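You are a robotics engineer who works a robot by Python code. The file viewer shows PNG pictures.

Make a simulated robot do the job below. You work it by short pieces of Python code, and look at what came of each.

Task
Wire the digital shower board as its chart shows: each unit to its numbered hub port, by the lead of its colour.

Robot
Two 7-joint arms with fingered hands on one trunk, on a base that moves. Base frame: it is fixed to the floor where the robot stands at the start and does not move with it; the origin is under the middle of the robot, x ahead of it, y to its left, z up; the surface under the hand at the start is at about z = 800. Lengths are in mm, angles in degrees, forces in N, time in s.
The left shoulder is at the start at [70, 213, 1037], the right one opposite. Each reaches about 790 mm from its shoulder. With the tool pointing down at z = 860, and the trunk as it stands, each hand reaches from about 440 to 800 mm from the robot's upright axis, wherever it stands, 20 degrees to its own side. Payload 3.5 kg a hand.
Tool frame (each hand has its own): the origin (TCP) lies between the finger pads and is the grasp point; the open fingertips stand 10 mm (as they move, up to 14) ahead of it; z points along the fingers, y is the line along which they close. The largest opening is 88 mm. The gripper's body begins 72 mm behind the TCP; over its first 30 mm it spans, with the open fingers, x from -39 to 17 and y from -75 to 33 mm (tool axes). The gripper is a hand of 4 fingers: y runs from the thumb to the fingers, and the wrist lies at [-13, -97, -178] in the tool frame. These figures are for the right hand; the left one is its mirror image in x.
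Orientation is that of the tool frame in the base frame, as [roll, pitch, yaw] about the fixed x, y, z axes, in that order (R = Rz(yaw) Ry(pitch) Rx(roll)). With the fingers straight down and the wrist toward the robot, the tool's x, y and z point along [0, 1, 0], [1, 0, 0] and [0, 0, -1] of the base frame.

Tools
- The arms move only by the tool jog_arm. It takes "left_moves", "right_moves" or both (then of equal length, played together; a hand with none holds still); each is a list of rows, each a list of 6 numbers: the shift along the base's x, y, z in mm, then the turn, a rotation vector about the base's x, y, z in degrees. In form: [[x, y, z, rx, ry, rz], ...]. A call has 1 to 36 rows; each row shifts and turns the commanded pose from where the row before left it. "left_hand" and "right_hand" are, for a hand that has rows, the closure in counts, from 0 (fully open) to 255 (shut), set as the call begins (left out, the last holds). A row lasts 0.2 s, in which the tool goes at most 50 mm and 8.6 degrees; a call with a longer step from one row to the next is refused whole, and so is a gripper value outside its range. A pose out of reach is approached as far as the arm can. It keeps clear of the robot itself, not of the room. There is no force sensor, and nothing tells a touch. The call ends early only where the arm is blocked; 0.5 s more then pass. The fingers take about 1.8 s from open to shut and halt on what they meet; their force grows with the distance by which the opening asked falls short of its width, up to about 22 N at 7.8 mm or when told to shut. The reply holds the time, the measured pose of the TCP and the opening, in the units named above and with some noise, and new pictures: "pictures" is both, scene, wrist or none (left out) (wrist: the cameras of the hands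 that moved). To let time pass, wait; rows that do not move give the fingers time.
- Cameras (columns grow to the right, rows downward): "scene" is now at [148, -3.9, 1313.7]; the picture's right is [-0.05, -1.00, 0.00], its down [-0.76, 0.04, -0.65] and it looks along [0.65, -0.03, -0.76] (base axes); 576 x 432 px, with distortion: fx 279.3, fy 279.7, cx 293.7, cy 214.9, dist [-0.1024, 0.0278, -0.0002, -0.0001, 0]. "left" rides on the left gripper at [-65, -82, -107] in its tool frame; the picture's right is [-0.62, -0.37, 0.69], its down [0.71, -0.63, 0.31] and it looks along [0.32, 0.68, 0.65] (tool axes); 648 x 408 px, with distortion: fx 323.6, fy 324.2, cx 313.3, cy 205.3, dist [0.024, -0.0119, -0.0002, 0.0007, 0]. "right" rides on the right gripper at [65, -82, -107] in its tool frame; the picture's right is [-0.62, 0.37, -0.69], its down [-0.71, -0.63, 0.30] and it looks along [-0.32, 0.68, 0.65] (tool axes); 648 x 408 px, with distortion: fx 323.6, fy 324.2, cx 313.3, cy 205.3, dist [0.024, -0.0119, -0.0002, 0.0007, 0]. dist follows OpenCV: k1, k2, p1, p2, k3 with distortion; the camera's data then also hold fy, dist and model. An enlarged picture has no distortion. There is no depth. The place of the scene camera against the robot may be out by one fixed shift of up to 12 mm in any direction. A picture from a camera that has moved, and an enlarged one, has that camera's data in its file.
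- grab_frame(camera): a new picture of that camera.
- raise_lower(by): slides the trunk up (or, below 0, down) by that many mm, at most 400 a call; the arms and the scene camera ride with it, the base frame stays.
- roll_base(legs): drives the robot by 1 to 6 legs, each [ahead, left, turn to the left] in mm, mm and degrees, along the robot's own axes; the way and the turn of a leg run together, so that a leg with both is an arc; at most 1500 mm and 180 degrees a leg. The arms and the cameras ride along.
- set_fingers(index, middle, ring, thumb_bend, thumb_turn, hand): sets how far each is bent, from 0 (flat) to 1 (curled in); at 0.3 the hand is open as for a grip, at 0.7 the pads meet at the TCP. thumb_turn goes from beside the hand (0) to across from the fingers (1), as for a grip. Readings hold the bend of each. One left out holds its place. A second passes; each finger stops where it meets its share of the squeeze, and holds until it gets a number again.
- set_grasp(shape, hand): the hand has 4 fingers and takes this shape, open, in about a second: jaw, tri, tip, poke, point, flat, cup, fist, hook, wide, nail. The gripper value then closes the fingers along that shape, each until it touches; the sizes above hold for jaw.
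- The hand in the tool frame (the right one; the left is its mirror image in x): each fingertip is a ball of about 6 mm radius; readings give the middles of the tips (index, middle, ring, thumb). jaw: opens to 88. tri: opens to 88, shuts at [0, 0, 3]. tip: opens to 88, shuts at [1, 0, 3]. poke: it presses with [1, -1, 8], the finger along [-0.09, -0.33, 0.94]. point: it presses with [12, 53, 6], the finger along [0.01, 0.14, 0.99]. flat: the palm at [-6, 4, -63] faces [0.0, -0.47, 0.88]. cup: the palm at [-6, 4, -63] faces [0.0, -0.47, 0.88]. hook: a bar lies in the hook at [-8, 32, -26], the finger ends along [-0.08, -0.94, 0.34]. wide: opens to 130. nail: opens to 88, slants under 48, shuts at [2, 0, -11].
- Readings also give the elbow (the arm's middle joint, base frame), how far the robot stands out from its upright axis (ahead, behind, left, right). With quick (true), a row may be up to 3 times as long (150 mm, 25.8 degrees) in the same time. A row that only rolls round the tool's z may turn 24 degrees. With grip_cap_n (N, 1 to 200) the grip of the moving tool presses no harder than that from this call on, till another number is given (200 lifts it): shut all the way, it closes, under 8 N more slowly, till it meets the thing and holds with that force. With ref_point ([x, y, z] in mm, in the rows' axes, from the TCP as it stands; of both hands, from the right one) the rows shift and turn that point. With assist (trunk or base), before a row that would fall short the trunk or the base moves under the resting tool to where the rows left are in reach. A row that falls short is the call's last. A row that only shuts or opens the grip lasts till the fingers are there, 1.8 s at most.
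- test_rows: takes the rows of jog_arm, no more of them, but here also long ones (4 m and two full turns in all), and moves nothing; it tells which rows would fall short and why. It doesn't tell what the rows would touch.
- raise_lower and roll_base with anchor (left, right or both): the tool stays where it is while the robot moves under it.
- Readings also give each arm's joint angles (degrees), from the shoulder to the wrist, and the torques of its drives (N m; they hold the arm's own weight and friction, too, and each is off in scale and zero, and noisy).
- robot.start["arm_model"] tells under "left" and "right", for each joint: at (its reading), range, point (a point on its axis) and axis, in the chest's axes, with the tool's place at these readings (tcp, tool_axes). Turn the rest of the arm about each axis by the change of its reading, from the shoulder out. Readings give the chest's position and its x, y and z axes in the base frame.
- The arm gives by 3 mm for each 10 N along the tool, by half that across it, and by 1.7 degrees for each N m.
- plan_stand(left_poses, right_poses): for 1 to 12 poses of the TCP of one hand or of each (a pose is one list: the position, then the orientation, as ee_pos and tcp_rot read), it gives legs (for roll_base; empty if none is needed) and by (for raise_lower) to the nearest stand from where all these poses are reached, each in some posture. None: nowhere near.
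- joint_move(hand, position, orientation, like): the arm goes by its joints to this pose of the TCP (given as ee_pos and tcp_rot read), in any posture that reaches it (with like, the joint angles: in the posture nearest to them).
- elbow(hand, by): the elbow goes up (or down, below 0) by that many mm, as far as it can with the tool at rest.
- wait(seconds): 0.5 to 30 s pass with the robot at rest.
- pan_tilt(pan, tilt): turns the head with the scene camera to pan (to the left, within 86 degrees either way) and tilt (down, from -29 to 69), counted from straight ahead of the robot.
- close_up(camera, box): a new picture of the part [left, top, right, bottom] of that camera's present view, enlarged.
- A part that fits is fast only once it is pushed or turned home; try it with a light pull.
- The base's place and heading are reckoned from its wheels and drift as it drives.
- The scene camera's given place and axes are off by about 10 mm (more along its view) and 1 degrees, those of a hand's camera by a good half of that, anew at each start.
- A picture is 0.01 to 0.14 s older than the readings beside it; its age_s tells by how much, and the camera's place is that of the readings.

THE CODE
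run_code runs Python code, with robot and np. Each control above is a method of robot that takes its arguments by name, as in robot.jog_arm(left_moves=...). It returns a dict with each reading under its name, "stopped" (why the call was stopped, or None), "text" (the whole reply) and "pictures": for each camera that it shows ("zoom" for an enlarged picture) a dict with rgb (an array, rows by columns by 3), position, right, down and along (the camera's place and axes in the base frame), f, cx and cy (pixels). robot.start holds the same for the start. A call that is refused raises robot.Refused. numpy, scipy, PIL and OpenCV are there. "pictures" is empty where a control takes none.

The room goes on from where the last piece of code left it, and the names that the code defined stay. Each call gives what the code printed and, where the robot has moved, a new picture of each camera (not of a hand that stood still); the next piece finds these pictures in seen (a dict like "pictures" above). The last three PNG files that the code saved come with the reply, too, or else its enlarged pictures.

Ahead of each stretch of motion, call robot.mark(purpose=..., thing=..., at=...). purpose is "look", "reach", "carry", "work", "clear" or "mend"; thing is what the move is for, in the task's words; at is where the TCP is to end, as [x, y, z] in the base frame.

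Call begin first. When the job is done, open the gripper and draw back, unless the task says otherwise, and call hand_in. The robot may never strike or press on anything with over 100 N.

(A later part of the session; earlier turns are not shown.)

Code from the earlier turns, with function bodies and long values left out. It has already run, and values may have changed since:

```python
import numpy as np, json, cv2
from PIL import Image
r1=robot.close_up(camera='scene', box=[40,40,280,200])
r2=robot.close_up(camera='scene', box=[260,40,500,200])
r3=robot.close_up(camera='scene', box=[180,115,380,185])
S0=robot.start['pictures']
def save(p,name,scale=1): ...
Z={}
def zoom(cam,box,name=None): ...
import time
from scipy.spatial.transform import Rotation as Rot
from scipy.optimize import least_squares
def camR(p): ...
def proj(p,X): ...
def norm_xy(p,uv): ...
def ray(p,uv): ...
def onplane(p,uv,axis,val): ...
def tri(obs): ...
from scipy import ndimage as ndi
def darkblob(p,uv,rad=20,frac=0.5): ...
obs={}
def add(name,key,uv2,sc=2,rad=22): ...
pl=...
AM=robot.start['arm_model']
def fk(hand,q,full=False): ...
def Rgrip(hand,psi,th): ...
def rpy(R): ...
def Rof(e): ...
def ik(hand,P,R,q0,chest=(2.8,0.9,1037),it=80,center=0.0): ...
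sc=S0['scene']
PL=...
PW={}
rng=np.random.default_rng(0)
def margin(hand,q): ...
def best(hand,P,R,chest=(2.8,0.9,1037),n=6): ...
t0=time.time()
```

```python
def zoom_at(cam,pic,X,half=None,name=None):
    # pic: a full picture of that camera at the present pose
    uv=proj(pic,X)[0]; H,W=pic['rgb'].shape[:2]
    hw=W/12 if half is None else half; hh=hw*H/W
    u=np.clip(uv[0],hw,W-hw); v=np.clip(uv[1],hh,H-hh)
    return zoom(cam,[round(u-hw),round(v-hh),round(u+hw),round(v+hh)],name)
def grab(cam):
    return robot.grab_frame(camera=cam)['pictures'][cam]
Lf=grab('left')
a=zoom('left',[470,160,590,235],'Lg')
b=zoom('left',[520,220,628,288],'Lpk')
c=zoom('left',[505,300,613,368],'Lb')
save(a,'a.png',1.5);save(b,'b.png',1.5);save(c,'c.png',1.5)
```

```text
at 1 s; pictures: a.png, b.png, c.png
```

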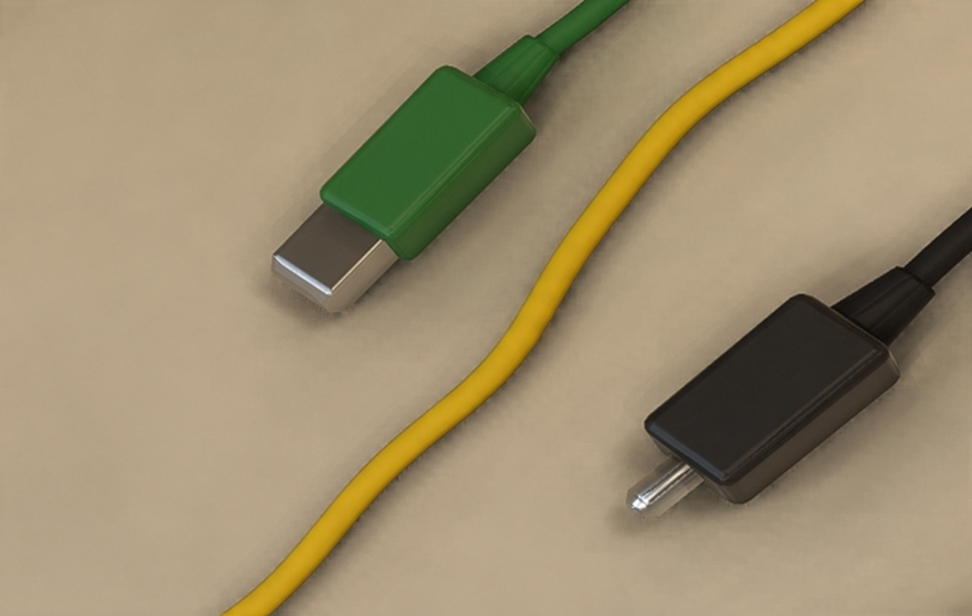

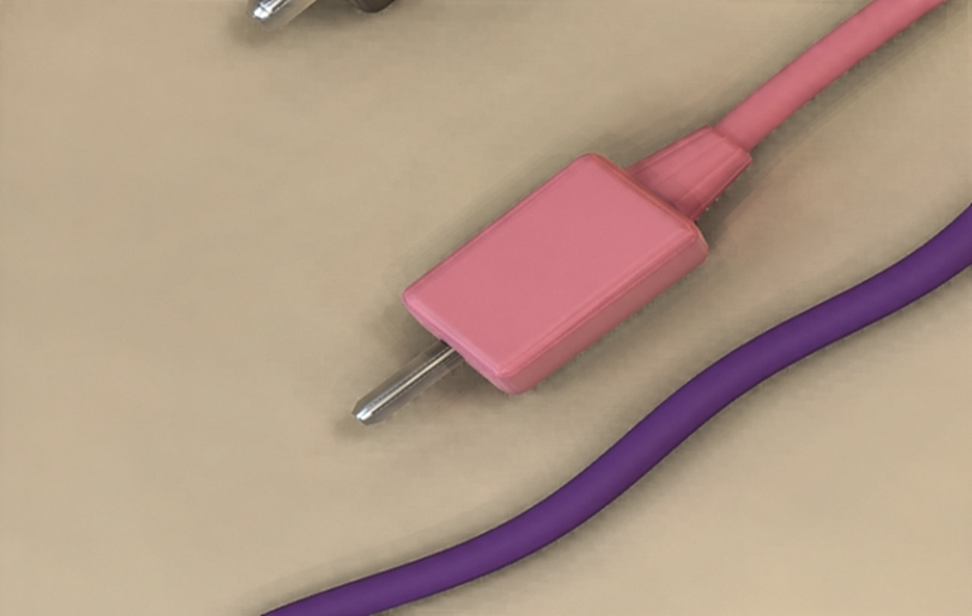

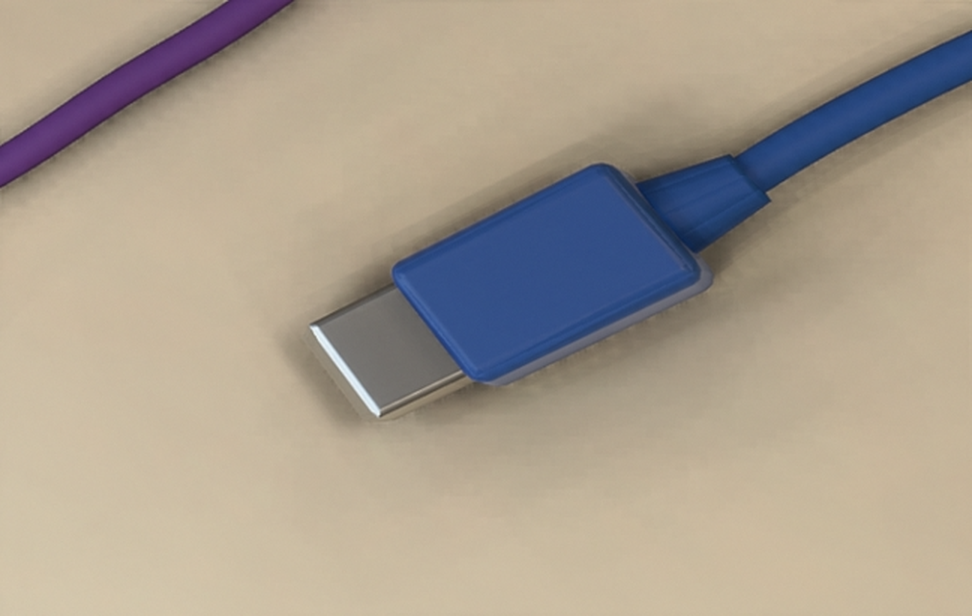

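```python
def bp(key,pts,z,sc=1.5): return onplane(Z[key],(np.array(pts)+0.5)/sc-0.5,2,z)
c=bp('Lb',[(390,268),(603,157),(705,268),(478,384)],811); print([np.linalg.norm(c[i]-c[(i+1)%4]) for i in range(4)],c.mean(0))
t=bp('Lb',[(310,325),(380,416),(394,284),(464,372)],809); print(np.linalg.norm(t[0]-t[1]),np.linalg.norm(t[0]-t[2]),t.mean(0))
c=bp('Lpk',[(400,297),(590,150),(700,231),(503,380)],811); print([np.linalg.norm(c[i]-c[(i+1)%4]) for i in range(4)],c.mean(0))
t=bp('Lpk',[(356,417),(455,352),(357,403),(372,423),(710,127),(751,162),(735,110),(760,137)],806); print(np.linalg.norm(t[0]-c.mean(0)),np.linalg.norm(t[2]-t[3]),np.linalg.norm(t[4]-t[5]),np.linalg.norm(t[6]-t[7]),np.linalg.norm((t[4]+t[5])/2-c.mean(0)))
c=bp('Lg',[(319,195),(445,63),(520,106),(389,241)],811); print([np.linalg.norm(c[i]-c[(i+1)%4]) for i in range(4)],c.mean(0))
for z in (795,798,800,802): print(z,bp('Lg',[(537,134),(408,263)],z), c[2],c[3])
c=bp('Lg',[(642,425),(800,291),(890,346),(729,485)],811); print([np.linalg.norm(c[i]-c[(i+1)%4]) for i in range(4)],c.mean(0))
t=bp('Lg',[(634,505),(628,490),(655,515)],806); print(np.linalg.norm(t[0]-c.mean(0)),np.linalg.norm(t[1]-t[2]))
# port sizes
t=onplane(Z['hubL1'],np.array([(907,574),(971,574),(907,610),(971,610),(637,113),(702,113),(637,153),(702,153),(599,88),(740,88),(599,177)])/2,0,720);print(t)
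t=onplane(Z['hubR1'],np.array([(424,588),(448,588),(622,585),(654,585)])/2,0,720);print(t)
```

```text
[np.float64(26.680947563697796), np.float64(14.01938484326414), np.float64(27.543702504756457), np.float64(14.263223111516753)] [449.98 296.71 811.  ]
11.422803942058975 10.808838661731347 [452.3 316.4 809. ]
[np.float64(26.78062444615918), np.float64(13.892697774886274), np.float64(26.740705788159655), np.float64(13.939623850435753)] [501.34 224.24 811.  ]
27.979496943388078 2.8437179421719128 5.584827845892868 3.9569302140677816 24.18932183404985
[np.float64(26.857771232207003), np.float64(13.450964032257945), np.float64(27.029424927665808), np.float64(13.435860887183138)] [606.53 200.34 811.  ]
795 [[602.91 186.03 795.  ]
 [601.01 212.84 795.  ]] [600.96 186.43 811.  ] [598.68 213.36 811.  ]
798 [[601.58 186.46 798.  ]
 [599.69 213.11 798.  ]] [600.96 186.43 811.  ] [598.68 213.36 811.  ]
800 [[600.7  186.76 800.  ]
 [598.82 213.29 800.  ]] [600.96 186.43 811.  ] [598.68 213.36 811.  ]
802 [[599.81 187.05 802.  ]
 [597.94 213.46 802.  ]] [600.96 186.43 811.  ] [598.68 213.36 811.  ]
[np.float64(26.852782521321917), np.float64(13.371801371827411), np.float64(26.954130858994166), np.float64(13.915487240725232)] [546.15 198.95 811.  ]
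23.208215203107688 5.080793060859481
[[ 720.     58.77  876.62]
 [ 720.     44.51  876.61]
 [ 720.     58.99  866.91]
 [ 720.     44.68  866.9 ]
 [ 720.    113.39  994.73]
 [ 720.     99.59  994.73]
 [ 720.    113.85  984.93]
 [ 720.     99.99  984.92]
 [ 720.    121.15 1000.82]
 [ 720.     91.29 1000.82]
 [ 720.    122.25  979.01]]
[[ 720.    -81.43  873.3 ]
 [ 720.    -86.77  873.3 ]
 [ 720.   -125.45  874.08]
 [ 720.   -132.57  874.08]]
at 1 s; pictures: none, as the robot has not moved
```

```python
CMD={h:[np.array(robot.start[h+'_ee_pos'],float),Rof(robot.start[h+'_tcp_rot'])] for h in('left','right')}
CMD['left']=[np.array([474.0,318.5,1158.7]),Rof([-179.8,0.15,90])]
CMD['right']=[np.array([516.3,-106.0,1235.6]),Rof([-179.9,0.05,90])]
LAST=dict(robot.start)
def meas(h): return np.array(LAST[h+'_ee_pos'],float),Rof(LAST[h+'_tcp_rot'])
def upd(r):
    global LAST
    for k,v in r.items():
        if k not in('pictures',): LAST[k]=v
    return r
def dense(h,wps,rad=40):
    # polyline with rounded corners, orientation slerped along it
    Ps=[CMD[h][0]]+[np.array(w[0],float) for w in wps]; Rs=[CMD[h][1]]
    for w in wps: Rs.append(Rs[-1] if w[1] is None else w[1])
    P=[];Q=[]
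    for i in range(len(Ps)-1):
        rv=Rot.from_matrix(Rs[i+1]@Rs[i].T).as_rotvec()
        n=max(2,int(max(np.linalg.norm(Ps[i+1]-Ps[i]),np.degrees(np.linalg.norm(rv))*5)*2))
        for s in np.arange(n)/n:
            P.append(Ps[i]+(Ps[i+1]-Ps[i])*s); Q.append(Rot.from_rotvec(rv*s).as_matrix()@Rs[i])
    P.append(Ps[-1]);Q.append(Rs[-1]); P=np.array(P);Q=np.array(Q)
    if len(Ps)>2 and rad>0:
        N=len(P);P2=P.copy();Q2=Q.copy()
        for i in range(N):
            k=int(min(rad*2,i,N-1-i))
            P2[i]=P[i-k:i+k+1].mean(0); U,_,V=np.linalg.svd(Q[i-k:i+k+1].mean(0)); Q2[i]=U@V
        P,Q=P2,Q2
    return P,Q
def cost(P,Q,v,w):
    dp=np.linalg.norm(np.diff(P,axis=0),axis=1)
    da=np.degrees(Rot.from_matrix(Q[1:]@Q[:-1].transpose(0,2,1)).magnitude())
    return np.r_[0,np.cumsum(np.maximum(dp/v,da/w)+1e-9)]
def mkrows(paths,v=40,w=7.5,rad=40,nmin=1):
    D={h:dense(h,wp,rad) for h,wp in paths.items()}
    C={h:cost(*D[h],v,w) for h in D}
    T=max(c[-1] for c in C.values())
    n=max(nmin,int(np.ceil(T+(1.4 if T>1.5 else 0))))
    wt=np.ones(n)
    if n>=4: wt[0]=wt[-1]=0.45; wt[1]=wt[-2]=0.85
    s=np.r_[0,np.cumsum(wt)]/wt.sum()
    rows={};end={}
    for h in D:
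        P,Q=D[h]; idx=np.interp(s*C[h][-1],C[h],np.arange(len(P)))
        Pi=np.stack([np.interp(idx,np.arange(len(P)),P[:,k]) for k in range(3)],1)
        from scipy.spatial.transform import Slerp
        Qi=Slerp(np.arange(len(P)),Rot.from_matrix(Q))(np.clip(idx,0,len(P)-1)).as_matrix()
        rows[h]=np.c_[np.diff(Pi,axis=0),np.degrees(Rot.from_matrix(Qi[1:]@Qi[:-1].transpose(0,2,1)).as_rotvec())].round(4).tolist()
        end[h]=[Pi[-1],Qi[-1]]
    return rows,end
def status(hs=('left','right')):
    for h in hs:
        P,R=meas(h)
        print(h,'P',P,'err',P-CMD[h][0],'rot err',np.degrees(Rot.from_matrix(R@CMD[h][1].T).as_rotvec()),'open',LAST[h+'_opening'],'q',LAST[h+'_joint angles'],'elbow',LAST[h+'_elbow'])
    print('t',LAST['t'],'base',LAST['robot x, y, heading'],'chest',LAST['chest position'],'stopped',LAST['stopped'])
def move(left=None,right=None,lh=None,rh=None,v=40,w=7.5,rad=40,nmin=1,test=False,quiet=False,**kw):
    paths={h:p for h,p in(('left',left),('right',right)) if p is not None}
    rows,end=mkrows(paths,v,w,rad,nmin)
    a={h+'_moves':rows[h] for h in rows}
    if test:
        r=robot.test_rows(**a); print(len(list(rows.values())[0]),'rows:',r['text']); return r
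    if lh is not None: a['left_hand']=int(lh)
    if rh is not None: a['right_hand']=int(rh)
    r=upd(robot.jog_arm(**a,**kw))
    for h in end: CMD[h]=end[h]
    if r['stopped']: print('STOPPED',r['text'])
    if not quiet: status(list(paths))
    return r
TH=40
gl=np.array([606.5,200.3,806])
Rg=Rgrip('left',95,TH)
move(left=[([560,215,960],Rg),(gl+[0,0,60],Rg)],test=True)
robot.mark(purpose='reach',thing='green lead, left plug',at=[606,198,808])
r=upd(robot.set_grasp(shape='tip',hand='left')); print(r['left_fingertips'],r['left_bend'],r['left_opening'])
r=move(left=[([565,230,980],Rgrip('left',95,25))],lh=170)
print(r['left_fingertips'],r['left_bend'],r['left_opening'])
```

```text
11 rows: left hand would fall short: row 3, 4, 5, 6, 7, 8 (row 3: the arm would meet the robot's body; short by 34.0 mm and 6.0 degrees; another posture of the arm reaches the last pose; with assist the robot looks for a place from which the rows are in reach)
left fingertips at the last pose, as now bent (base frame): [[655.0, 202.0, 862.0], [655.0, 213.0, 870.0], [654.0, 222.0, 881.0], [556.0, 196.0, 866.0]]
[[-0.9, 49.4, 2.4], [8.4, -3.2, -36.1], [21.0, -7.6, -42.2], [-0.4, -50.3, 0.5]] [0.3, 0.9, 0.92, 0.33, 0.97] 87.1
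left P [ 499.   291.7 1109.5] err [-66.   61.7 129.5] rot err [-18.09  -0.8   -3.61] open 30.1 q [164.7, -19.4, -44.8, 97.4, -48.0, -32.8, 9.6] elbow [165.0, 134.4, 1304.7]
t 4.2 base [0.7, -0.0, 0.3] chest [2.8, 0.7, 1037.0] stopped None
[[-1.4, 18.2, 3.1], [7.6, -3.8, -39.7], [21.2, -5.6, -47.0], [-0.5, -21.1, 1.7]] [0.58, 0.93, 0.95, 0.56, 1.0] 30.1
at 4 s; pictures: scene, left
```

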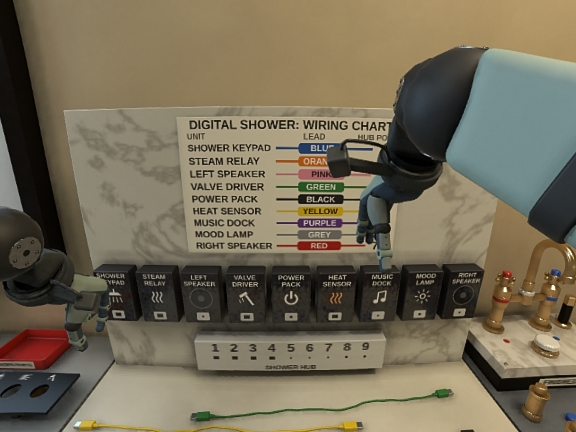

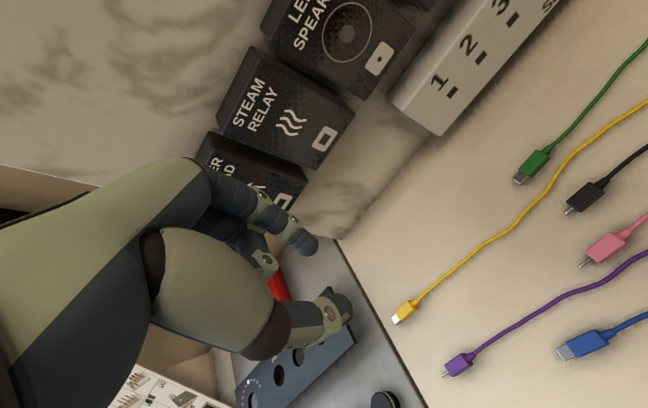

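```python
print(r['text'])
def family(hand,P,R,chest=None,n=60):
    chest=LAST['chest position'] if chest is None else chest
    rg=np.array(AM[hand]['range']); out=[]
    for k in range(n):
        q0=rg[:,0]+(rg[:,1]-rg[:,0])*(0.15+0.7*rng.random(7))
        q,ep,er,pts=ik(hand,P,R,q0,chest,it=50)
        if ep<1 and er<0.5: out.append((q,pts[3]))
    out.sort(key=lambda a:a[0][2])
    return out
def showfam(hand,P,R,chest=None,step=8):
    last=-999
    for q,e in family(hand,P,R,chest):
        if q[2]-last>step: print(np.round(q).astype(int),np.round(e).astype(int),round(margin(hand,q).min())); last=q[2]
print('pick');showfam('left',gl+[0,0,3],Rg)
print('above');showfam('left',[580,210,930],Rgrip('left',95,30))
print('hub');showfam('left',[700,186,868],Rgrip('left',0,40))
```

```text
t: 4.2
left_ee_pos: [499.0, 291.7, 1109.5]
left_tcp_rot: [-179.8, -6.9, 91.3]
left_opening: 30.1
left_shape: tip
left_bend: [0.58, 0.93, 0.95, 0.56, 1.0]
left_fingertips: [[-1.4, 18.2, 3.1], [7.6, -3.8, -39.7], [21.2, -5.6, -47.0], [-0.5, -21.1, 1.7]]
left_joint angles: [164.7, -19.4, -44.8, 97.4, -48.0, -32.8, 9.6]
left_joint torques: [9.35, 0.0, -2.09, -4.34, 0.26, 0.49, 0.05]
left_elbow: [165.0, 134.4, 1304.7]
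left hand out of reach, approached as far as the arm can: row 3 (row 3: the arm would meet the robot's body; short by 30.0 mm and 3.0 degrees)
right_ee_pos: [515.9, -106.3, 1235.1]
right_tcp_rot: [-179.9, 0.1, 90.0]
right_opening: 87.8
right_shape: jaw
right_bend: [0.3, 0.3, 0.3, 0.3, 0.97]
right_fingertips: [[5.3, 48.6, 1.9], [-8.9, 50.1, 3.0], [-23.5, 49.9, -0.1], [-0.2, -50.4, 1.6]]
right_joint angles: [167.8, -3.5, 24.5, 63.1, 39.8, -64.2, -18.0]
right_joint torques: [9.18, 1.45, 0.42, -7.9, -0.37, 0.62, 0.08]
right_elbow: [157.8, -182.6, 1316.4]
left joints allow a turn about the tool's z of: [70.0, 0.0]
trunk travel left (down, up): [-600.0, 240.0]
robot x, y, heading: [0.7, -0.0, 0.3]
stands out: [580.0, 265.0, 331.0, 269.0]
chest position: [2.8, 0.7, 1037.0]
chest axes: [[1.0, 0.0, -0.0024], [0.0, 1.0, -0.0004], [0.0024, 0.0004, 1.0]]
head pan, tilt: [-0.1, 15.0]
pick
[120 -23   6  81  42 -10  -3] [ 318   95 1150] 0
[118 -16  16  79  53  -5 -11] [ 331  124 1148] 7
[114  -8  30  75  65   4 -20] [ 345  160 1135] 15
[110  -2  42  72  74  13 -26] [ 354  185 1119] 10
[105   3  53  70  81  22 -31] [ 360  206 1099] 3
[ 70  14  91  68 -84 112 146] [346 255 936] 0
[ 65  18 101  76 -62 107 163] [335 276 920] 8
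[  59   20  115   83  -26  104 -172] [321 292 900] 0
above
[146 -23  -1  97  18 -18   2] [ 245   98 1248] 0
[143  -8  18  94  43 -13 -11] [ 266  162 1255] 15
[137   3  34  91  61  -5 -20] [ 288  213 1239] 23
[133   8  42  90  69   0 -24] [ 299  234 1225] 15
[128  13  53  87  78   6 -28] [ 312  255 1204] 6
hub
[  67  -16 -137   62  -24   94   35] [346 150 947] 7
[  66  -14 -127   61   29   94   79] [345 163 936] 9
[ 99  -5 -74  35 -78  34 -41] [ 364  214 1076] 6
[102  -3 -61  37 -76  22 -47] [ 363  223 1085] 8
[105  -1 -49  39 -73  12 -53] [ 361  231 1094] 11
[111   7 -20  49 -60 -10 -72] [ 352  258 1119] 24
[115  18   9  60 -34 -26 -97] [ 337  302 1133] 41
[ 115   24   22   63  -20  -29 -109] [ 330  323 1128] 47
[ 113   27   32   64  -10  -30 -117] [ 327  336 1121] 50
[ 110   31   44   64    3  -31 -128] [ 324  349 1109] 44
[ 103   35   63   62   21  -29 -142] [ 324  360 1085] 30
[  96   35   81   59   37  -25 -155] [ 326  361 1061] 17
[  87   33  106   52   54  -15 -172] [ 333  351 1030] 0
[ 79  28 132  44  68   0 172] [ 341  331 1006] 0
[ 77  25 142  41  71   7 167] [ 343  323 1000] 5
at 4 s; pictures: none, as the robot has not moved
```

```python
src=r'''
PORTS={}
for i in range(9):
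    PORTS['H%d'%(i+1)]=np.array([720.,186-45*i,868.]); PORTS['U%d'%(i+1)]=np.array([720.,6+102*(4-i),988.])
KIND=dict(H1='usb',H2='usb',H3='usb',H4='usb',H5='jack',H6='jack',H7='jack',H8='barrel',H9='barrel',U1='usb',U2='usb',U3='jack',U4='usb',U5='barrel',U6='usb',U7='jack',U8='barrel',U9='jack')
CAL={c:np.zeros(6) for c in('left','right','scene')}   # shift (camera axes, mm), turn (camera axes, rad)
STAND=0; STANDS={0:np.zeros(3)}   # true world -> reckoned frame: dx,dy,yaw
OBS=[]; VIEWS=[]
def Tst(s=None):
    d=STANDS[STAND if s is None else s]; return Rot.from_euler('z',d[2]).as_matrix(),np.array([d[0],d[1],0])
PIV=np.array([720.,0,0])
def W2B(X,s=None):
    R,t=Tst(s); return (np.array(X)-PIV)@R.T+t+PIV
def B2W(X,s=None):
    R,t=Tst(s); return (np.array(X)-t-PIV)@R+PIV
def orth(R):
    U,_,V=np.linalg.svd(R); return U@V
def cal(p,cam):
    q=dict(p); R=orth(camR(p)); d=CAL[cam]
    q['position']=p['position']+R@d[:3]; R2=R@Rot.from_rotvec(d[3:]).as_matrix()
    q['right'],q['down'],q['along']=R2.T; return q
def infov(p,X,m=6):
    c=(np.array(X)-p['position'])@camR(p)
    if c[2]<30 or abs(c[0]/c[2])>1.35 or abs(c[1]/c[2])>1.05: return False
    uv=proj(p,X)[0]; H,W=p['rgb'].shape[:2]; return m<uv[0]<W-m and m<uv[1]<H-m
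def zoom_pt(cam,full,X,size):
    # enlarged picture that shows +-size mm round X
    pc=cal(full,cam); d=(np.array(X)-pc['position'])@pc['along']; H,W=full['rgb'].shape[:2]
    half=max(W/12,size*full['f']/d*W/H)
    return zoom_at(cam,pc,X,half=min(half,W/2))
def rectify(p,X,ey,ez,half,res):
    n=int(half/res); g=np.arange(-n,n+1)*res
    G=np.array(X)[None,None]+g[None,:,None]*np.array(ey)+g[:,None,None]*np.array(ez)
    uv=proj(p,G.reshape(-1,3)).reshape(len(g),len(g),2).astype(np.float32)
    return cv2.remap(p['rgb'],uv[...,0],uv[...,1],cv2.INTER_LINEAR,borderMode=cv2.BORDER_REPLICATE),n
def port_template(kind,res,blur):
    hy,hz={'usb':(9.5,7.0),'jack':(5,5),'barrel':(6,6)}[kind]
    y=np.arange(-int(hy/res),int(hy/res)+1)*res; z=np.arange(-int(hz/res),int(hz/res)+1)*res; Y,Zz=np.meshgrid(y,z)
    sd=np.maximum(abs(Y)-6.7,abs(Zz)-4.4) if kind=='usb' else np.hypot(Y,Zz)-(2.4 if kind=='jack' else 3.4)
    return (1/(1+np.exp(-sd/blur))).astype(np.float32)
def find_port(p,name,search=8,res=0.15):
    R,_=Tst(); X=W2B(PORTS[name]); ey=R@[0,-1,0]; ez=np.array([0,0,-1.])
    im,n=rectify(p,X,ey,ez,search+10,res); g=im.astype(np.float32).mean(2)
    d=np.linalg.norm(X-p['position']); T=port_template(KIND[name],res,max(0.15,0.6*d/p['f']))
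    M=cv2.matchTemplate(g,T,cv2.TM_CCOEFF_NORMED); cy,cx=(M.shape[0]-1)//2,(M.shape[1]-1)//2
    yy,xx=np.mgrid[:M.shape[0],:M.shape[1]]; M2=np.where(np.hypot(yy-cy,xx-cx)*res<search,M,-1)
    i,j=np.unravel_index(M2.argmax(),M.shape); s=M[i,j]
    if not(0<i<M.shape[0]-1 and 0<j<M.shape[1]-1): return None,0
    di=0.5*(M[i-1,j]-M[i+1,j])/(M[i-1,j]-2*s+M[i+1,j]-1e-9); dj=0.5*(M[i,j-1]-M[i,j+1])/(M[i,j-1]-2*s+M[i,j+1]-1e-9)
    if abs(di)>1 or abs(dj)>1: return None,0
    uv=proj(p,X+ey*(j+dj-cx)*res+ez*(i+di-cy)*res)[0]; H,W=p['rgb'].shape[:2]
    mg=(8 if KIND[name]=='usb' else 4)*p['f']/d
    if not(mg<uv[0]<W-mg and mg<uv[1]<H-mg): return None,0
    return uv,s
USED=set()
def observe(cam,search=8,thr=0.88,names=None,verbose=True):
    full=grab(cam); pc=cal(full,cam); got=[]; vid=len(VIEWS)
    for n in (names or PORTS):
        if n in USED: continue
        X=W2B(PORTS[n])
        if not infov(pc,X): continue
        z=zoom_pt(cam,full,X,search+12); uv,s=find_port(cal(z,cam),n,search)
        if s>thr: OBS.append((vid,n,norm_xy(z,uv)[0])); got.append('%s:%.2f'%(n,s))
    VIEWS.append(dict(cam=cam,P=full['position'].copy(),R=orth(camR(full)),stand=STAND,t=LAST['t'],tilt=LAST['head pan, tilt'][1]))
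    if verbose: print('view',vid,cam,got)
    return full
def blank(): Image.new('RGB',(8,8)).save('z.png')
'''
exec(src)
for k in range(3):
    g=robot.grab_frame(camera='left'); print(g['pictures']['left']['position'],g.get('left_ee_pos'),g.keys())
# the pictures of the start pose
def add_old(cam,keys,tilt):
    vid=len(VIEWS); p=Z[keys[0]]; VIEWS.append(dict(cam=cam,P=p['position'].copy(),R=orth(camR(p)),stand=0,t=0,tilt=tilt))
    for k in keys:
        for n in PORTS:
            if infov(Z[k],PORTS[n]):
                uv,s=find_port(Z[k],n,14)
                if s>0.85: OBS.append((vid,n,norm_xy(Z[k],uv)[0])); print(k,n,round(s,2),end='; ')
Z['s0a'],Z['s0b'],Z['s0c']=[x['pictures']['zoom'] for x in (r1,r2,r3)]
add_old('left',['Lh0'],15); add_old('scene',['s0a','s0b','s0c'],49.6); print()
for c in('scene','left','right'): observe(c,search=16,thr=0.85)
blank()
```

```text
[ 420.7  213.1 1208.1] None dict_keys(['stopped', 'text', 'taken', 'pictures'])
[ 420.7  213.1 1208.1] None dict_keys(['stopped', 'text', 'taken', 'pictures'])
[ 420.7  213.1 1208.1] None dict_keys(['stopped', 'text', 'taken', 'pictures'])
Lh0 H1 0.98; Lh0 H2 0.98; Lh0 U2 0.98; Lh0 H3 0.97; Lh0 U3 0.99; Lh0 H4 0.97; s0a H1 0.97; s0a U1 0.97; s0a H2 0.97; s0a U2 0.96; s0a H3 0.97; s0a U3 0.97; s0a H4 0.98; s0a U4 0.97; s0a U5 0.97; s0b H5 0.97; s0b U5 0.97; s0b H6 0.97; s0b U6 0.97; s0b H7 0.97; s0b U7 0.97; s0b H8 0.98; s0b U8 0.97; s0b H9 0.98; s0b U9 0.96; s0c H1 0.97; s0c H2 0.98; s0c H3 0.98; s0c U3 0.98; s0c H4 0.98; s0c U4 0.97; s0c H5 0.98; s0c U5 0.98; s0c H6 0.98; s0c U6 0.98; s0c H7 0.98; s0c U7 0.98; s0c H8 0.98; s0c H9 0.98; 
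view 2 scene ['H1:0.98', 'U1:0.97', 'H2:0.98', 'U2:0.97', 'H3:0.98', 'U3:0.99', 'H4:0.98', 'U4:0.98', 'H5:0.99', 'U5:0.99', 'H6:0.99', 'U6:0.98', 'H7:0.99', 'U7:0.99', 'H8:0.99', 'U8:0.99', 'H9:1.00', 'U9:0.99']
view 3 left ['H1:0.97', 'H2:0.96', 'U2:0.97', 'H3:0.96', 'U3:0.98']
view 4 right ['H1:0.98', 'H2:0.98', 'H3:0.98', 'H4:0.98', 'U4:0.98', 'H5:0.99', 'U5:0.99', 'H6:0.99', 'U6:0.98', 'H7:0.99', 'U7:0.98', 'H8:0.99', 'U8:0.99', 'H9:0.99']
at 4 s; pictures: z.png
```

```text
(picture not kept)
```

```python
src2=r'''
from scipy.sparse import lil_matrix
SSH=np.zeros(3); FS={c:0. for c in CAL}; BOARD=np.array([720.,6,868,0,45,102,0,0,120])
NAMES=list(PORTS)
def struct(B):
    x0,y0,z0,ph,dh,du,ox,oy,oz=B; e=np.array([-np.sin(ph),np.cos(ph),0]); f=np.array([np.cos(ph),np.sin(ph),0]); o=np.array([x0,y0,z0])
    return np.array([o+e*dh*(5-int(n[1])) if n[0]=='H' else o+f*ox+e*(oy+du*(5-int(n[1])))+[0,0,oz] for n in NAMES])
def cal(p,cam):
    q=dict(p); R=orth(camR(p)); d=CAL[cam]
    q['position']=p['position']+R@d[:3]+(SSH if cam=='scene' else 0); R2=R@Rot.from_rotvec(d[3:]).as_matrix()
    q['right'],q['down'],q['along']=R2.T
    if FS[cam]:
        q['f']=p['f']*(1+FS[cam]); q['fy']=p.get('fy',p['f'])*(1+FS[cam])
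    return q
VD={}
def BA(sig_struct=0.3,sv=(0.25,0.06),sf=1e-6,verbose=True,so=0.0004):
    global SSH,BOARD
    cams=['left','right','scene']; ns=max(STANDS)+1; nv=len(VIEWS)
    x0=np.r_[np.concatenate([CAL[c] for c in cams]),SSH,[FS[c] for c in cams],BOARD,(np.array([PORTS[n] for n in NAMES])-struct(BOARD)).ravel(),np.concatenate([STANDS[s] for s in range(ns)]),np.concatenate([VD.get(v,np.zeros(6)) for v in range(nv)])]
    iS=87; iV=iS+3*ns
    vi=np.array([o[0] for o in OBS]); pi=np.array([NAMES.index(o[1]) for o in OBS]); xy=np.array([o[2] for o in OBS])
    ci=np.array([cams.index(v['cam']) for v in VIEWS]); si=np.array([v['stand'] for v in VIEWS]); VP=np.array([v['P'] for v in VIEWS]); VR=np.array([v['R'] for v in VIEWS])
    sig=np.r_[np.tile([4,4,4,.008,.008,.008],2),[6,6,10,.014,.014,.014],[6,6,6],[sf]*3,[1e3]*9,[sig_struct]*54,[1e-4,1e-4,1e-7],np.tile([15,15,.02],ns-1),np.tile([sv[0]]*3+[np.radians(sv[1])]*3,nv)]
    mean=np.zeros(len(x0)); mean[24:33]=BOARD
    def pred(x):
        C=x[:18].reshape(3,6); X=struct(x[24:33])+x[33:87].reshape(18,3); S=x[iS:iV].reshape(-1,3); V=x[iV:].reshape(-1,6)
        Pc=VP+np.einsum('vij,vj->vi',VR,C[ci,:3])+V[:,:3]+(ci==2)[:,None]*x[18:21]
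        Rc=Rot.from_rotvec(V[:,3:]).as_matrix()@VR@Rot.from_rotvec(C[ci,3:]).as_matrix()
        s=S[si[vi]]; Y=X[pi]-PIV; c,sn=np.cos(s[:,2]),np.sin(s[:,2])
        Y=np.stack([c*Y[:,0]-sn*Y[:,1]+s[:,0],sn*Y[:,0]+c*Y[:,1]+s[:,1],Y[:,2]],1)+PIV
        cc=np.einsum('oji,oj->oi',Rc[vi],Y-Pc[vi]); 
        return cc[:,:2]/cc[:,2:]*(1+x[21:24][ci[vi]])[:,None]-xy,cc[:,2]
    x=x0.copy(); step=np.minimum(sig,1)*1e-3+1e-9; step[27]=1e-6
    for it in range(6):
        r,d=pred(x); so_i=np.hypot(so,0.08/d); e=np.linalg.norm(r,axis=1)/so_i; w=(1/np.sqrt(1+(e/(3 if it>1 else 1e3))**2)/so_i).repeat(2)
        J=np.zeros((len(OBS)*2,len(x)))
        for k in range(iV):
            xx=x.copy(); xx[k]+=step[k]; J[:,k]=(pred(xx)[0]-r).ravel()/step[k]
        for k in range(6):
            xx=x.copy(); xx[iV+k::6]+=step[iV+k]; dd=(pred(xx)[0]-r).ravel()/step[iV+k]; J[np.arange(len(dd)),iV+6*vi.repeat(2)+k]=dd
        Js=J*w[:,None]*sig; A=Js.T@Js+np.eye(len(x)); x=x-sig*np.linalg.solve(A,Js.T@(r.ravel()*w)+(x-mean)/sig)
    r,d=pred(x); sd=np.sqrt(np.diag(np.linalg.inv(A)))*sig
    for k,c in enumerate(cams): CAL[c]=x[6*k:6*k+6].copy(); FS[c]=x[21+k] if sf>1e-5 else 0.
    SSH=x[18:21].copy(); BOARD=x[24:33].copy(); X=struct(BOARD)+x[33:87].reshape(18,3)
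    for n,p in zip(NAMES,X): PORTS[n]=p
    for s in range(ns): STANDS[s]=x[iS+3*s:iS+3*s+3].copy()
    for v in range(nv): VD[v]=x[iV+6*v:iV+6*v+6].copy()
    em=np.linalg.norm(r,axis=1)*d
    if verbose:
        for k,c in enumerate(cams): print(c,CAL[c][:3],np.degrees(CAL[c][3:]),'sd',sd[6*k:6*k+3],np.degrees(sd[6*k+3:6*k+6]),'fs %.4f'%FS[c])
        print('SSH',SSH,'board',BOARD,'yaw',np.degrees(BOARD[3]).round(2),'sd',sd[24:27]); print('max port dev',np.abs(x[33:87]).max().round(2))
    V=x[iV:].reshape(-1,6)
    print('BA: res mm rms %.2f max %.2f; view dev rms %.2f mm %.3f deg; stand'%(np.sqrt((em**2).mean()),em.max(),np.sqrt((V[:,:3]**2).mean()),np.degrees(np.sqrt((V[:,3:]**2).mean()))),STANDS[STAND][:2],np.degrees(STANDS[STAND][2]).round(2),'last view dev',V[-1,:3],np.degrees(V[-1,3:]))
    return em
def jpath(h,q1,n=10):
    q0=np.array(LAST[h+'_joint angles']); ch=np.array(LAST['chest position'])
    for s in np.linspace(0,1,n):
        P,T,pts,_=fk(h,q0+(np.array(q1)-q0)*s,True); print(np.round(P+ch),np.round(pts[3]+ch),np.round(pts[5]+ch))
def jmove(h,P,R,like):
    r=upd(robot.joint_move(hand=h,position=list(map(float,P)),orientation=list(map(float,rpy(R))),like=list(map(float,like))))
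    CMD[h]=[np.array(P,float),R]; status([h]); return r
'''
exec(src2)
BA()
Ra=Rgrip('left',95,32); Pa=np.array([585,205,940.])
q,ep,er,pts=ik('left',Pa,Ra,[137,3,34,91,61,-5,-20],LAST['chest position']); print(q,ep,er)
jpath('left',q,6)
robot.mark(purpose='reach',thing='green lead, left plug',at=[606,198,808])
r=jmove('left',Pa,Ra,q)
r=upd(robot.pan_tilt(pan=0,tilt=42))
observe('left'); observe('scene'); BA(); blank()
```

```text
left [ 0.5  -1.63 -2.59] [ 0.45 -0.14 -0.51] sd [2.67 2.66 2.52] [0.24 0.24 0.15] fs 0.0000
right [-1.65  1.02  7.88] [-0.29 -0.07 -0.29] sd [3.06 2.68 2.51] [0.22 0.22 0.14] fs 0.0000
scene [-4.25 -3.68  5.91] [-0.42  1.27 -0.08] sd [4.48 1.03 1.61] [0.29 0.12 0.09] fs 0.0000
SSH [-5.28  4.19 -0.35] board [720.06  -0.24 867.89  -0.    45.57 101.29   0.21  -0.01 119.32] yaw -0.05 sd [4.15 2.92 3.68]
max port dev 0.07
BA: res mm rms 0.08 max 0.15; view dev rms 0.08 mm 0.033 deg; stand [ 0. -0.] -0.0 last view dev [ 0.02 -0.01 -0.03] [-0.    0.01  0.  ]
[137.05   0.61  33.61  88.18  62.33  -7.14 -22.08] 0.001061375620038127 0.000245254027636969
[ 496.  292. 1113.] [ 165.  134. 1307.] [ 399.  281. 1291.]
[ 555.  281. 1057.] [ 196.  148. 1298.] [ 457.  256. 1233.]
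[ 592.  261. 1006.] [ 224.  161. 1286.] [ 492.  222. 1178.]
[609. 237. 968.] [ 249.  174. 1271.] [ 508.  183. 1135.]
[605. 217. 945.] [ 270.  187. 1255.] [ 507.  144. 1107.]
[585. 205. 940.] [ 289.  200. 1238.] [ 496.  113. 1098.]
left P [585.7 204.8 939.6] err [ 0.7 -0.2 -0.4] rot err [-0.19 -0.1  -0.05] open 28.7 q [138.5, 0.1, 32.6, 89.5, 61.1, -7.7, -20.8] elbow [286.9, 197.8, 1241.3]
t 6.9 base [0.7, -0.0, 0.3] chest [3.2, -0.4, 1037.2] stopped None
view 5 left ['H1:0.97', 'H2:0.96', 'U3:0.98']
view 6 scene ['H3:0.98', 'H4:0.98', 'H5:0.99', 'U5:0.99', 'H6:0.99', 'U6:0.98', 'H7:1.00', 'U7:0.99', 'H8:0.99', 'U8:0.99', 'H9:0.99', 'U9:0.99']
left [ 1.18 -3.03 -3.63] [ 0.49 -0.21 -0.52] sd [2.11 2.44 2.21] [0.18 0.14 0.12] fs 0.0000
right [-2.15  1.25  7.41] [-0.24  0.02 -0.24] sd [2.91 2.3  1.97] [0.18 0.17 0.12] fs 0.0000
scene [-4.12 -3.68  5.13] [-0.34  1.28 -0.07] sd [4.27 0.89 1.45] [0.2  0.1  0.08] fs 0.0000
SSH [-3.3   4.32 -1.2 ] board [718.42  -0.35 871.42  -0.    45.27 100.6   -0.12  -0.01 118.64] yaw -0.06 sd [3.15 2.28 1.58]
max port dev 0.06
BA: res mm rms 0.08 max 0.17; view dev rms 0.08 mm 0.030 deg; stand [-0. -0.] 0.0 last view dev [ 0.02  0.   -0.02] [ 0.01 -0.    0.  ]
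at 8 s; pictures: scene, left, z.png
```

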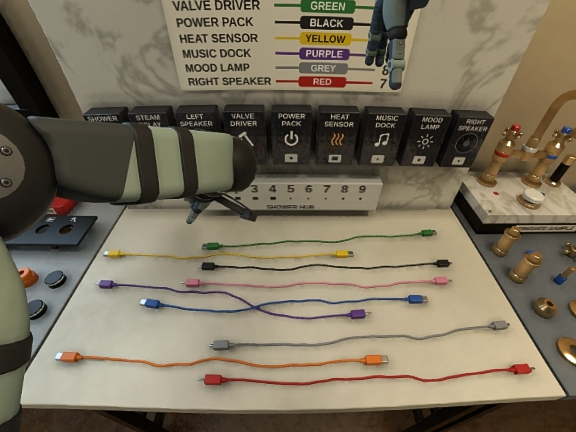

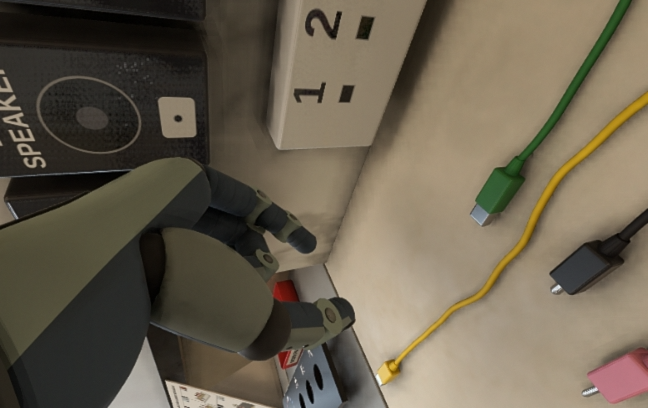

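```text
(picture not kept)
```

```python
src3=r'''
LEADK=dict(green='usb',yellow='usb',blue='usb',orange='usb',pink='jack',purple='jack',red='jack',black='barrel',grey='barrel')
DIM=dict(L=27.5,W=14.2,H=11.5,r=1.3,rl=10.5,r0=4.8,r1=2.9)
TIPD=dict(usb=(12,12,7.5),jack=(14,3.5,3.5),barrel=(10,5.5,5.5))
_sp=np.array([[np.cos(a)*np.cos(b),np.sin(a)*np.cos(b),np.sin(b)] for a in np.radians(np.arange(0,91,22.5)) for b in np.radians(np.arange(0,91,22.5))])
_sg=np.array([[i,j,k] for i in(1,-1) for j in(1,-1) for k in(1,-1)])
_an=np.radians(np.arange(0,360,15))
def ring(x,r): return np.stack([x+0*_an,r*np.cos(_an),r*np.sin(_an)],1)
def parts(kind,D=None):
    D=D or DIM; h=np.array([D['L'],D['W'],D['H']])/2-D['r']
    body=((h+_sp*D['r'])[None]*_sg[:,None]).reshape(-1,3)
    rel=np.r_[ring(-D['L']/2,D['r0']),ring(-D['L']/2-D['rl'],D['r1'])]
    l,w,t=TIPD[kind]
    if kind=='usb': tip=_sg*np.array([l,w,t])/2+[D['L']/2+l/2,0,0]
    else: tip=np.r_[ring(D['L']/2,w/2),ring(D['L']/2+l-w*0.25,w/2),ring(D['L']/2+l,w/4)]
    return body,rel,tip
COLREF=dict(green=(45,100,42),yellow=(205,165,25),blue=(50,78,140),orange=(225,115,35),pink=(210,115,130),purple=(95,48,120),red=(175,35,35),black=(40,38,36),grey=(130,125,118))
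def chroma(a):
    a=np.asarray(a,np.float32)+12; return np.stack([np.log(a[...,0]/a[...,1]),np.log(a[...,2]/a[...,1])],-1)
def simimg(rgb,col,inside=None):
    a=cv2.GaussianBlur(rgb.astype(np.float32),(0,0),1.0); c=chroma(a); c0=chroma(COLREF[col]); lum=a.mean(2)
    if col in('black','grey'):
        if inside is not None and inside.sum()>20:
            l0=np.mean(COLREF[col]); ok=inside&(np.linalg.norm(c-c0,axis=2)<0.22)&((lum<75) if col=='black' else (lum>55)&(lum<170))
            if ok.sum()>20: c0=np.median(c[ok],0)
        d=np.linalg.norm(c-c0,axis=2)
        if col=='black': return np.exp(-(d/0.22)**4)/(1+np.exp((lum-72)/4))
        return np.exp(-(d/0.085)**4)/(1+np.exp((45-lum)/4))
    ct=chroma((190,175,148)); ax=c0-ct; n=np.linalg.norm(ax); ax/=n
    u=(c-ct)@ax/n; w=np.abs((c-ct)@np.array([-ax[1],ax[0]]))/n
    return 1/(1+np.exp(-(u-0.45)/0.06))*np.exp(-(w/(0.12+0.3*np.clip(u,0,1.3)))**4)
def hullof(p,P,R,pts):
    uv=proj(p,P+pts@R.T); idx=cv2.convexHull(uv.astype(np.float32),returnPoints=False).ravel(); return uv,idx
def inpoly(poly,q,m=0): 
    poly=poly.astype(np.float32); return np.array([cv2.pointPolygonTest(poly,(float(a),float(b)),True)>-m for a,b in q])
def samples(p,P,R,kind,D,step):
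    pr=parts(kind,D); hs=[hullof(p,P,R,x) for x in pr]; out=[]; cl=(p['position']-P)@R; ppm=p['f']/((P-p['position'])@p['along'])
    for k in(0,1):
        uv,idx=hs[k]; cen=uv[idx].mean(0); q=uv[idx]; seg=np.linalg.norm(np.roll(q,-1,0)-q,axis=1); cs=np.r_[0,np.cumsum(seg)]
        s=np.arange(0,cs[-1],step*ppm); i=np.searchsorted(cs,s,'right')-1; t=(s-cs[i])/seg[i]; a=idx[i]; b=idx[(i+1)%len(idx)]
        pt=uv[a]*(1-t[:,None])+uv[b]*t[:,None]; tg=(uv[b]-uv[a])/seg[i][:,None]; n=np.stack([tg[:,1],-tg[:,0]],1); n*=np.sign(((pt-cen)*n).sum(1))[:,None]
        o=1-k; keep=~inpoly(hs[o][0][hs[o][1]],pt,0.7*ppm)
        if k==0 and cl[0]>D['L']/2: keep&=~inpoly(hs[2][0][hs[2][1]],pt,0.7*ppm)
        if k==1: keep&=((a<24)!=(b<24))
        for j in np.where(keep)[0]: out.append((k,a[j],b[j],t[j],pt[j],n[j]))
    return out,hs,ppm
def samp(img,q): return ndi.map_coordinates(img,[q[...,1],q[...,0]],order=1,mode='nearest')
def fit_plug(views,col,P0,R0,sigP=(5,5,5),sigR=(8,8,8),fitdim=None,searches=(4,3,2,1.2,0.8,0.6),show=None,priorP=None,priorR=None,occl=None):
    # views: calibrated pictures. sigP, sigR: priors along the plug's own axes (mm, deg)
    kind=LEADK[col]; P=np.array(P0,float); R=R0.copy(); D=dict(DIM); fd=fitdim or []
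    Pp=P.copy() if priorP is None else priorP; Rp=R.copy() if priorR is None else priorR; sims=None
    gr=[cv2.GaussianBlur(np.log(v['rgb'].astype(np.float32)+20),(0,0),0.8) for v in views]
    for itn,sr in enumerate(searches):
        data=[]
        if itn in(0,2):
            sims=[]
            for v in views:
                uv,idx=hullof(v,P,R,parts(kind,D)[0]); m=np.zeros(v['rgb'].shape[:2],np.uint8); cv2.fillConvexPoly(m,uv[idx].astype(np.int32),1); sims.append(simimg(v['rgb'],col,m>0))
        for vi,(v,S,G) in enumerate(zip(views,sims,gr)):
            sm,hs,ppm=samples(v,P,R,kind,D,0.8); n_=int(max(3,sr*ppm)); k_=int(max(2,0.5*ppm)); ts=np.arange(-n_-k_,n_+k_+1); H,W=S.shape; got=[]
            for k,a,b,t,pt,n in sm:
                if not(3<pt[0]<W-3 and 3<pt[1]<H-3): continue
                q=pt+ts[:,None]*n; s=samp(S,q); c=np.r_[0,np.cumsum(s)]; j=np.arange(k_,len(ts)-k_)
                sc=(c[j]-c[j-k_])/k_-(c[j+k_+1]-c[j+1])/k_; sc2=sc-0.25*(ts[j]/n_)**2; jb=sc2.argmax()
                if sc[jb]<0.45: continue
                tt=ts[j[jb]]+np.arange(-max(2,0.25*ppm),max(2,0.25*ppm)+.01,0.25); q=pt+tt[:,None]*n
                g=sum((samp(G[...,ch],q+0.7*n)-samp(G[...,ch],q-0.7*n))**2 for ch in range(3)); e=pt+tt[g.argmax()]*n
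                if occl is not None and occl[vi] is not None and samp(occl[vi].astype(np.float32),e[None])[0]>0.5: continue
                got.append((k,a,b,t,e,n))
            if got: data.append((v,np.array([g[0] for g in got]),np.array([g[1] for g in got]),np.array([g[2] for g in got]),np.array([g[3] for g in got]),np.array([g[4] for g in got]),np.array([g[5] for g in got]),ppm))
        def un(x):
            D2=dict(D); D2.update({k:D[k]+x[6+i] for i,k in enumerate(fd)}); return P+R@x[:3],R@Rot.from_rotvec(np.radians(x[3:6])).as_matrix(),D2
        def edge(x):
            P2,R2,D2=un(x); pr=parts(kind,D2); allp=np.r_[pr[0],pr[1]]; off=len(pr[0]); out=[np.zeros(0)]
            for v,k,a,b,t,e,n,ppm in data:
                uv=proj(v,P2+allp@R2.T); pt=uv[a+k*off]*(1-t[:,None])+uv[b+k*off]*t[:,None]
                out.append(((pt-e)*n).sum(1)/ppm/max(0.12,0.6/ppm,sr*0.2))
            return np.concatenate(out)
        def res(x):
            P2,R2,D2=un(x); e=edge(x); e=np.sign(e)*np.sqrt(np.log1p(e**2))*0.6
            return np.r_[e,((P2-Pp)@Rp)/sigP,np.degrees(Rot.from_matrix(Rp.T@R2).as_rotvec())/sigR,[(D2[k]-DIM[k])/1.5 for k in fd]]
        so=least_squares(res,np.zeros(6+len(fd)),diff_step=None,x_scale=1,max_nfev=15); e=edge(so.x); P,R,D=un(so.x)
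    sd=np.sqrt(np.diag(np.linalg.inv(so.jac.T@so.jac)))
    info=dict(n=len(e),inl=int((abs(e)<2).sum()),sd=sd,D=D)
    if show:
        ims=[]
        for v in views:
            dd=[d for d in data if d[0] is v]; ims.append(overlay(v,P,R,kind,D,dd[0][5] if dd else None))
        Image.fromarray(np.concatenate(ims,1)).save(show)
    return P,R,info
def overlay(v,P,R,kind,D=None,pts=None,half=34,out=420):
    ppm=v['f']/((P-v['position'])@v['along']); c=proj(v,P)[0]; s=out/(2*half*ppm)
    M=np.array([[s,0,out/2-s*c[0]],[0,s,out/2-s*c[1]]]); im=cv2.warpAffine(v['rgb'],M,(out,out),flags=cv2.INTER_CUBIC)
    for x in parts(kind,D):
        uv,idx=hullof(v,P,R,x); q=uv[idx]*s+M[:,2]; cv2.polylines(im,[(q*16).astype(np.int32)],True,(0,255,255),1,cv2.LINE_AA,4)
    if pts is not None:
        for q in pts*s+M[:,2]: cv2.circle(im,(int(round(q[0])),int(round(q[1]))),1,(255,0,255),-1)
    return im
def Rz(a): return Rot.from_euler('z',a,degrees=True).as_matrix()
def ypr(R): return Rot.from_matrix(R).as_euler('ZYX',degrees=True)
def shot(cam,X,size=36):
    full=grab(cam); z=zoom_pt(cam,full,X,size); z['cam']=cam; return z
def cv_(z): return cal(z,z['cam'])
'''
exec(src3)
Z['Lg']['cam']='left'
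zl=shot('left',[609,198,806]); zs=shot('scene',[609,198,806])
GV=[Z['Lg'],zl,zs]
print(tri([(cv_(Z['Lg']),(425/1.5,163/1.5)),(cal(grab('left'),'left'),(499,189)),(cal(grab('scene'),'scene'),(212.5,245.5))]))
X0=tri([(cv_(Z['Lg']),(425/1.5,163/1.5)),(cal(grab('left'),'left'),(499,189))])[0]
P,R,info=fit_plug([cv_(v) for v in GV],'green',X0,Rz(95),fitdim=['L','W','H','r','r0','r1'],show='a.png')
print(P,ypr(R),info)
```

```text
(array([614.65, 192.21, 804.96]), array([1.1, 0.7, 1.1]))
[613.08 191.27 806.1 ] [93.53  2.12  3.71] {'n': 340, 'inl': 250, 'sd': array([0.09, 0.09, 0.15, 0.95, 0.67, 0.46, 0.31, 0.33, 0.36, 0.55, 0.12, 0.09]), 'D': {'L': np.float64(27.330715195760764), 'W': np.float64(13.650189343498868), 'H': np.float64(12.646687350698299), 'r': np.float64(0.495935664637275), 'rl': 10.5, 'r0': np.float64(4.20284512210358), 'r1': np.float64(2.640772187374477)}}
at 8 s; pictures: a.png
```

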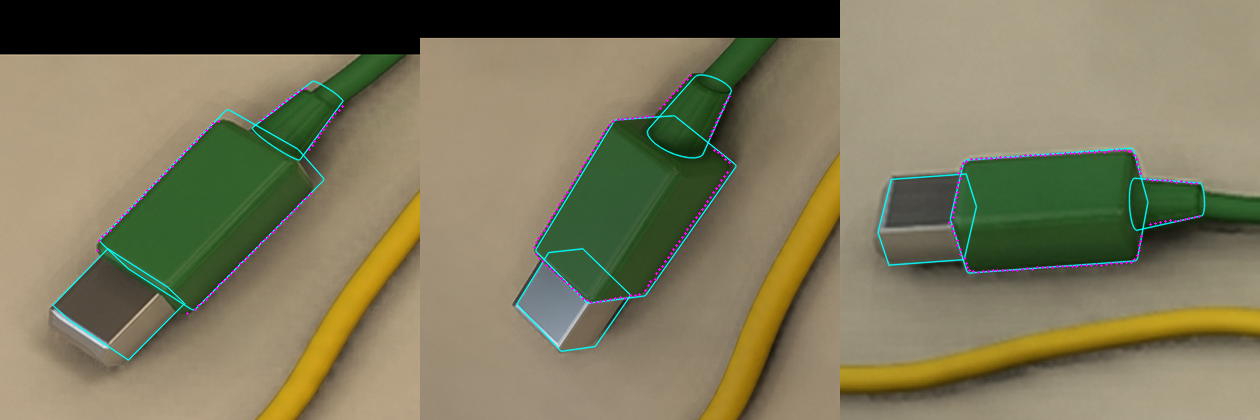

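```python
# per-view image offsets in the plug fit
src3=src3.replace("priorR=None,occl=None):","priorR=None,occl=None,sigV=None):")
src3=src3.replace("fd=fitdim or []","fd=fitdim or []; views=[dict(v) for v in views]; sigV=np.array(sigV if sigV is not None else [1e-3]*len(views),float); OFF=np.zeros((len(views),2)); nd=6+len(fd)")
src3=src3.replace("np.array([g[5] for g in got]),ppm))","np.array([g[5] for g in got]),ppm,vi))")
src3=src3.replace("for v,k,a,b,t,e,n,ppm in data:\n                uv=proj(v,P2+allp@R2.T);","for v,k,a,b,t,e,n,ppm,vi in data:\n                uv=proj(v,P2+allp@R2.T)+x[nd+2*vi:nd+2*vi+2]*ppm;")
src3=src3.replace("[(D2[k]-DIM[k])/1.5 for k in fd]]","[(D2[k]-DIM[k])/1.5 for k in fd],((OFF+x[nd:].reshape(-1,2))/sigV[:,None]).ravel()]")
src3=src3.replace("np.zeros(6+len(fd)),diff_step=None","np.zeros(nd+2*len(views)),diff_step=None")
src3=src3.replace("P,R,D=un(so.x)\n","P,R,D=un(so.x)\n        for d in data:\n            o=so.x[nd+2*d[8]:nd+2*d[8]+2]; OFF[d[8]]+=o; d[0]['cx']+=o[0]*d[7]; d[0]['cy']+=o[1]*d[7]\n")
src3=src3.replace("sd=sd,D=D)","sd=sd[:nd],D={k:round(float(x),2) for k,x in D.items()},off=OFF,uv=[proj(v,P)[0] for v in views])")
exec(src3)
DIM.update(r=1.2,r0=4.4,r1=2.8)
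P,R,info=fit_plug([cv_(v) for v in GV],'green',X0,Rz(94),sigR=(1,1,8),fitdim=['L','W','H','r','r0','r1'],show='a.png',sigV=[2,1,2])
print(P,ypr(R),info)
Z['Lpk']['cam']='left'
PV=[Z['Lpk'],shot('left',[512,215,806]),shot('scene',[512,215,806])]
X1=tri([(cv_(Z['Lpk']),(555/1.5,272/1.5)),(cal(grab('scene'),'scene'),(193,282.5))])[0]
P2,R2,info=fit_plug([cv_(v) for v in PV],'pink',X1,Rz(94),sigR=(1,1,8),fitdim=['L','W','H','r','r0','r1'],show='b.png',sigV=[2,1,2])
print(P2,ypr(R2),info)
KV=[Z['Lg'],shot('left',[555,190,806]),shot('scene',[555,190,806])]
X1=tri([(cv_(Z['Lg']),(772/1.5,398/1.5)),(cal(grab('left'),'left'),(580,269))])[0]
P2,R2,info=fit_plug([cv_(v) for v in KV],'black',X1,Rz(90),sigR=(1,1,8),fitdim=['L','W','H','r','r0','r1'],show='c.png',sigV=[2,1,2])
print(P2,ypr(R2),info)
```

```text
[613.59 191.63 805.95] [94.24  0.26  0.18] {'n': 358, 'inl': 346, 'sd': array([0.63, 0.86, 1.43, 0.67, 0.51, 0.29, 0.19, 0.17, 0.2 , 0.22, 0.08, 0.06]), 'D': {'L': 27.84, 'W': 14.72, 'H': 13.16, 'r': 1.87, 'rl': 10.5, 'r0': 4.48, 'r1': 2.9}, 'off': array([[-0.47,  1.19],
       [-0.12,  0.02],
       [ 0.22,  0.37]]), 'uv': [array([283.85, 108.84]), array([327.93, 160.52]), array([310.11, 208.98])]}
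[506.58 216.65 805.38] [89.73  0.57 -1.23] {'n': 342, 'inl': 331, 'sd': array([0.73, 0.57, 1.39, 0.33, 0.42, 0.15, 0.15, 0.09, 0.25, 0.15, 0.11, 0.08]), 'D': {'L': 28.02, 'W': 14.91, 'H': 13.5, 'r': 1.92, 'rl': 10.5, 'r0': 4.55, 'r1': 2.55}, 'off': array([[-0.09,  0.36],
       [-0.11, -0.24],
       [ 1.02,  0.09]]), 'uv': [array([368.13, 183.3 ]), array([586.62, 318.56]), array([293.46, 223.88])]}
[551.95 190.58 806.42] [90.33  0.07  0.2 ] {'n': 270, 'inl': 265, 'sd': array([1.02, 0.83, 1.82, 0.67, 0.59, 0.24, 0.22, 0.18, 0.29, 0.21, 0.14, 0.09]), 'D': {'L': 27.79, 'W': 14.74, 'H': 13.08, 'r': 1.9, 'rl': 10.5, 'r0': 4.51, 'r1': 2.84}, 'off': array([[-0.49,  1.07],
       [-0.07, -0.18],
       [ 0.45,  0.47]]), 'uv': [array([513.08, 266.33]), array([456.71, 220.42]), array([289.48, 220.76])]}
at 8 s; pictures: a.png, b.png, c.png
```

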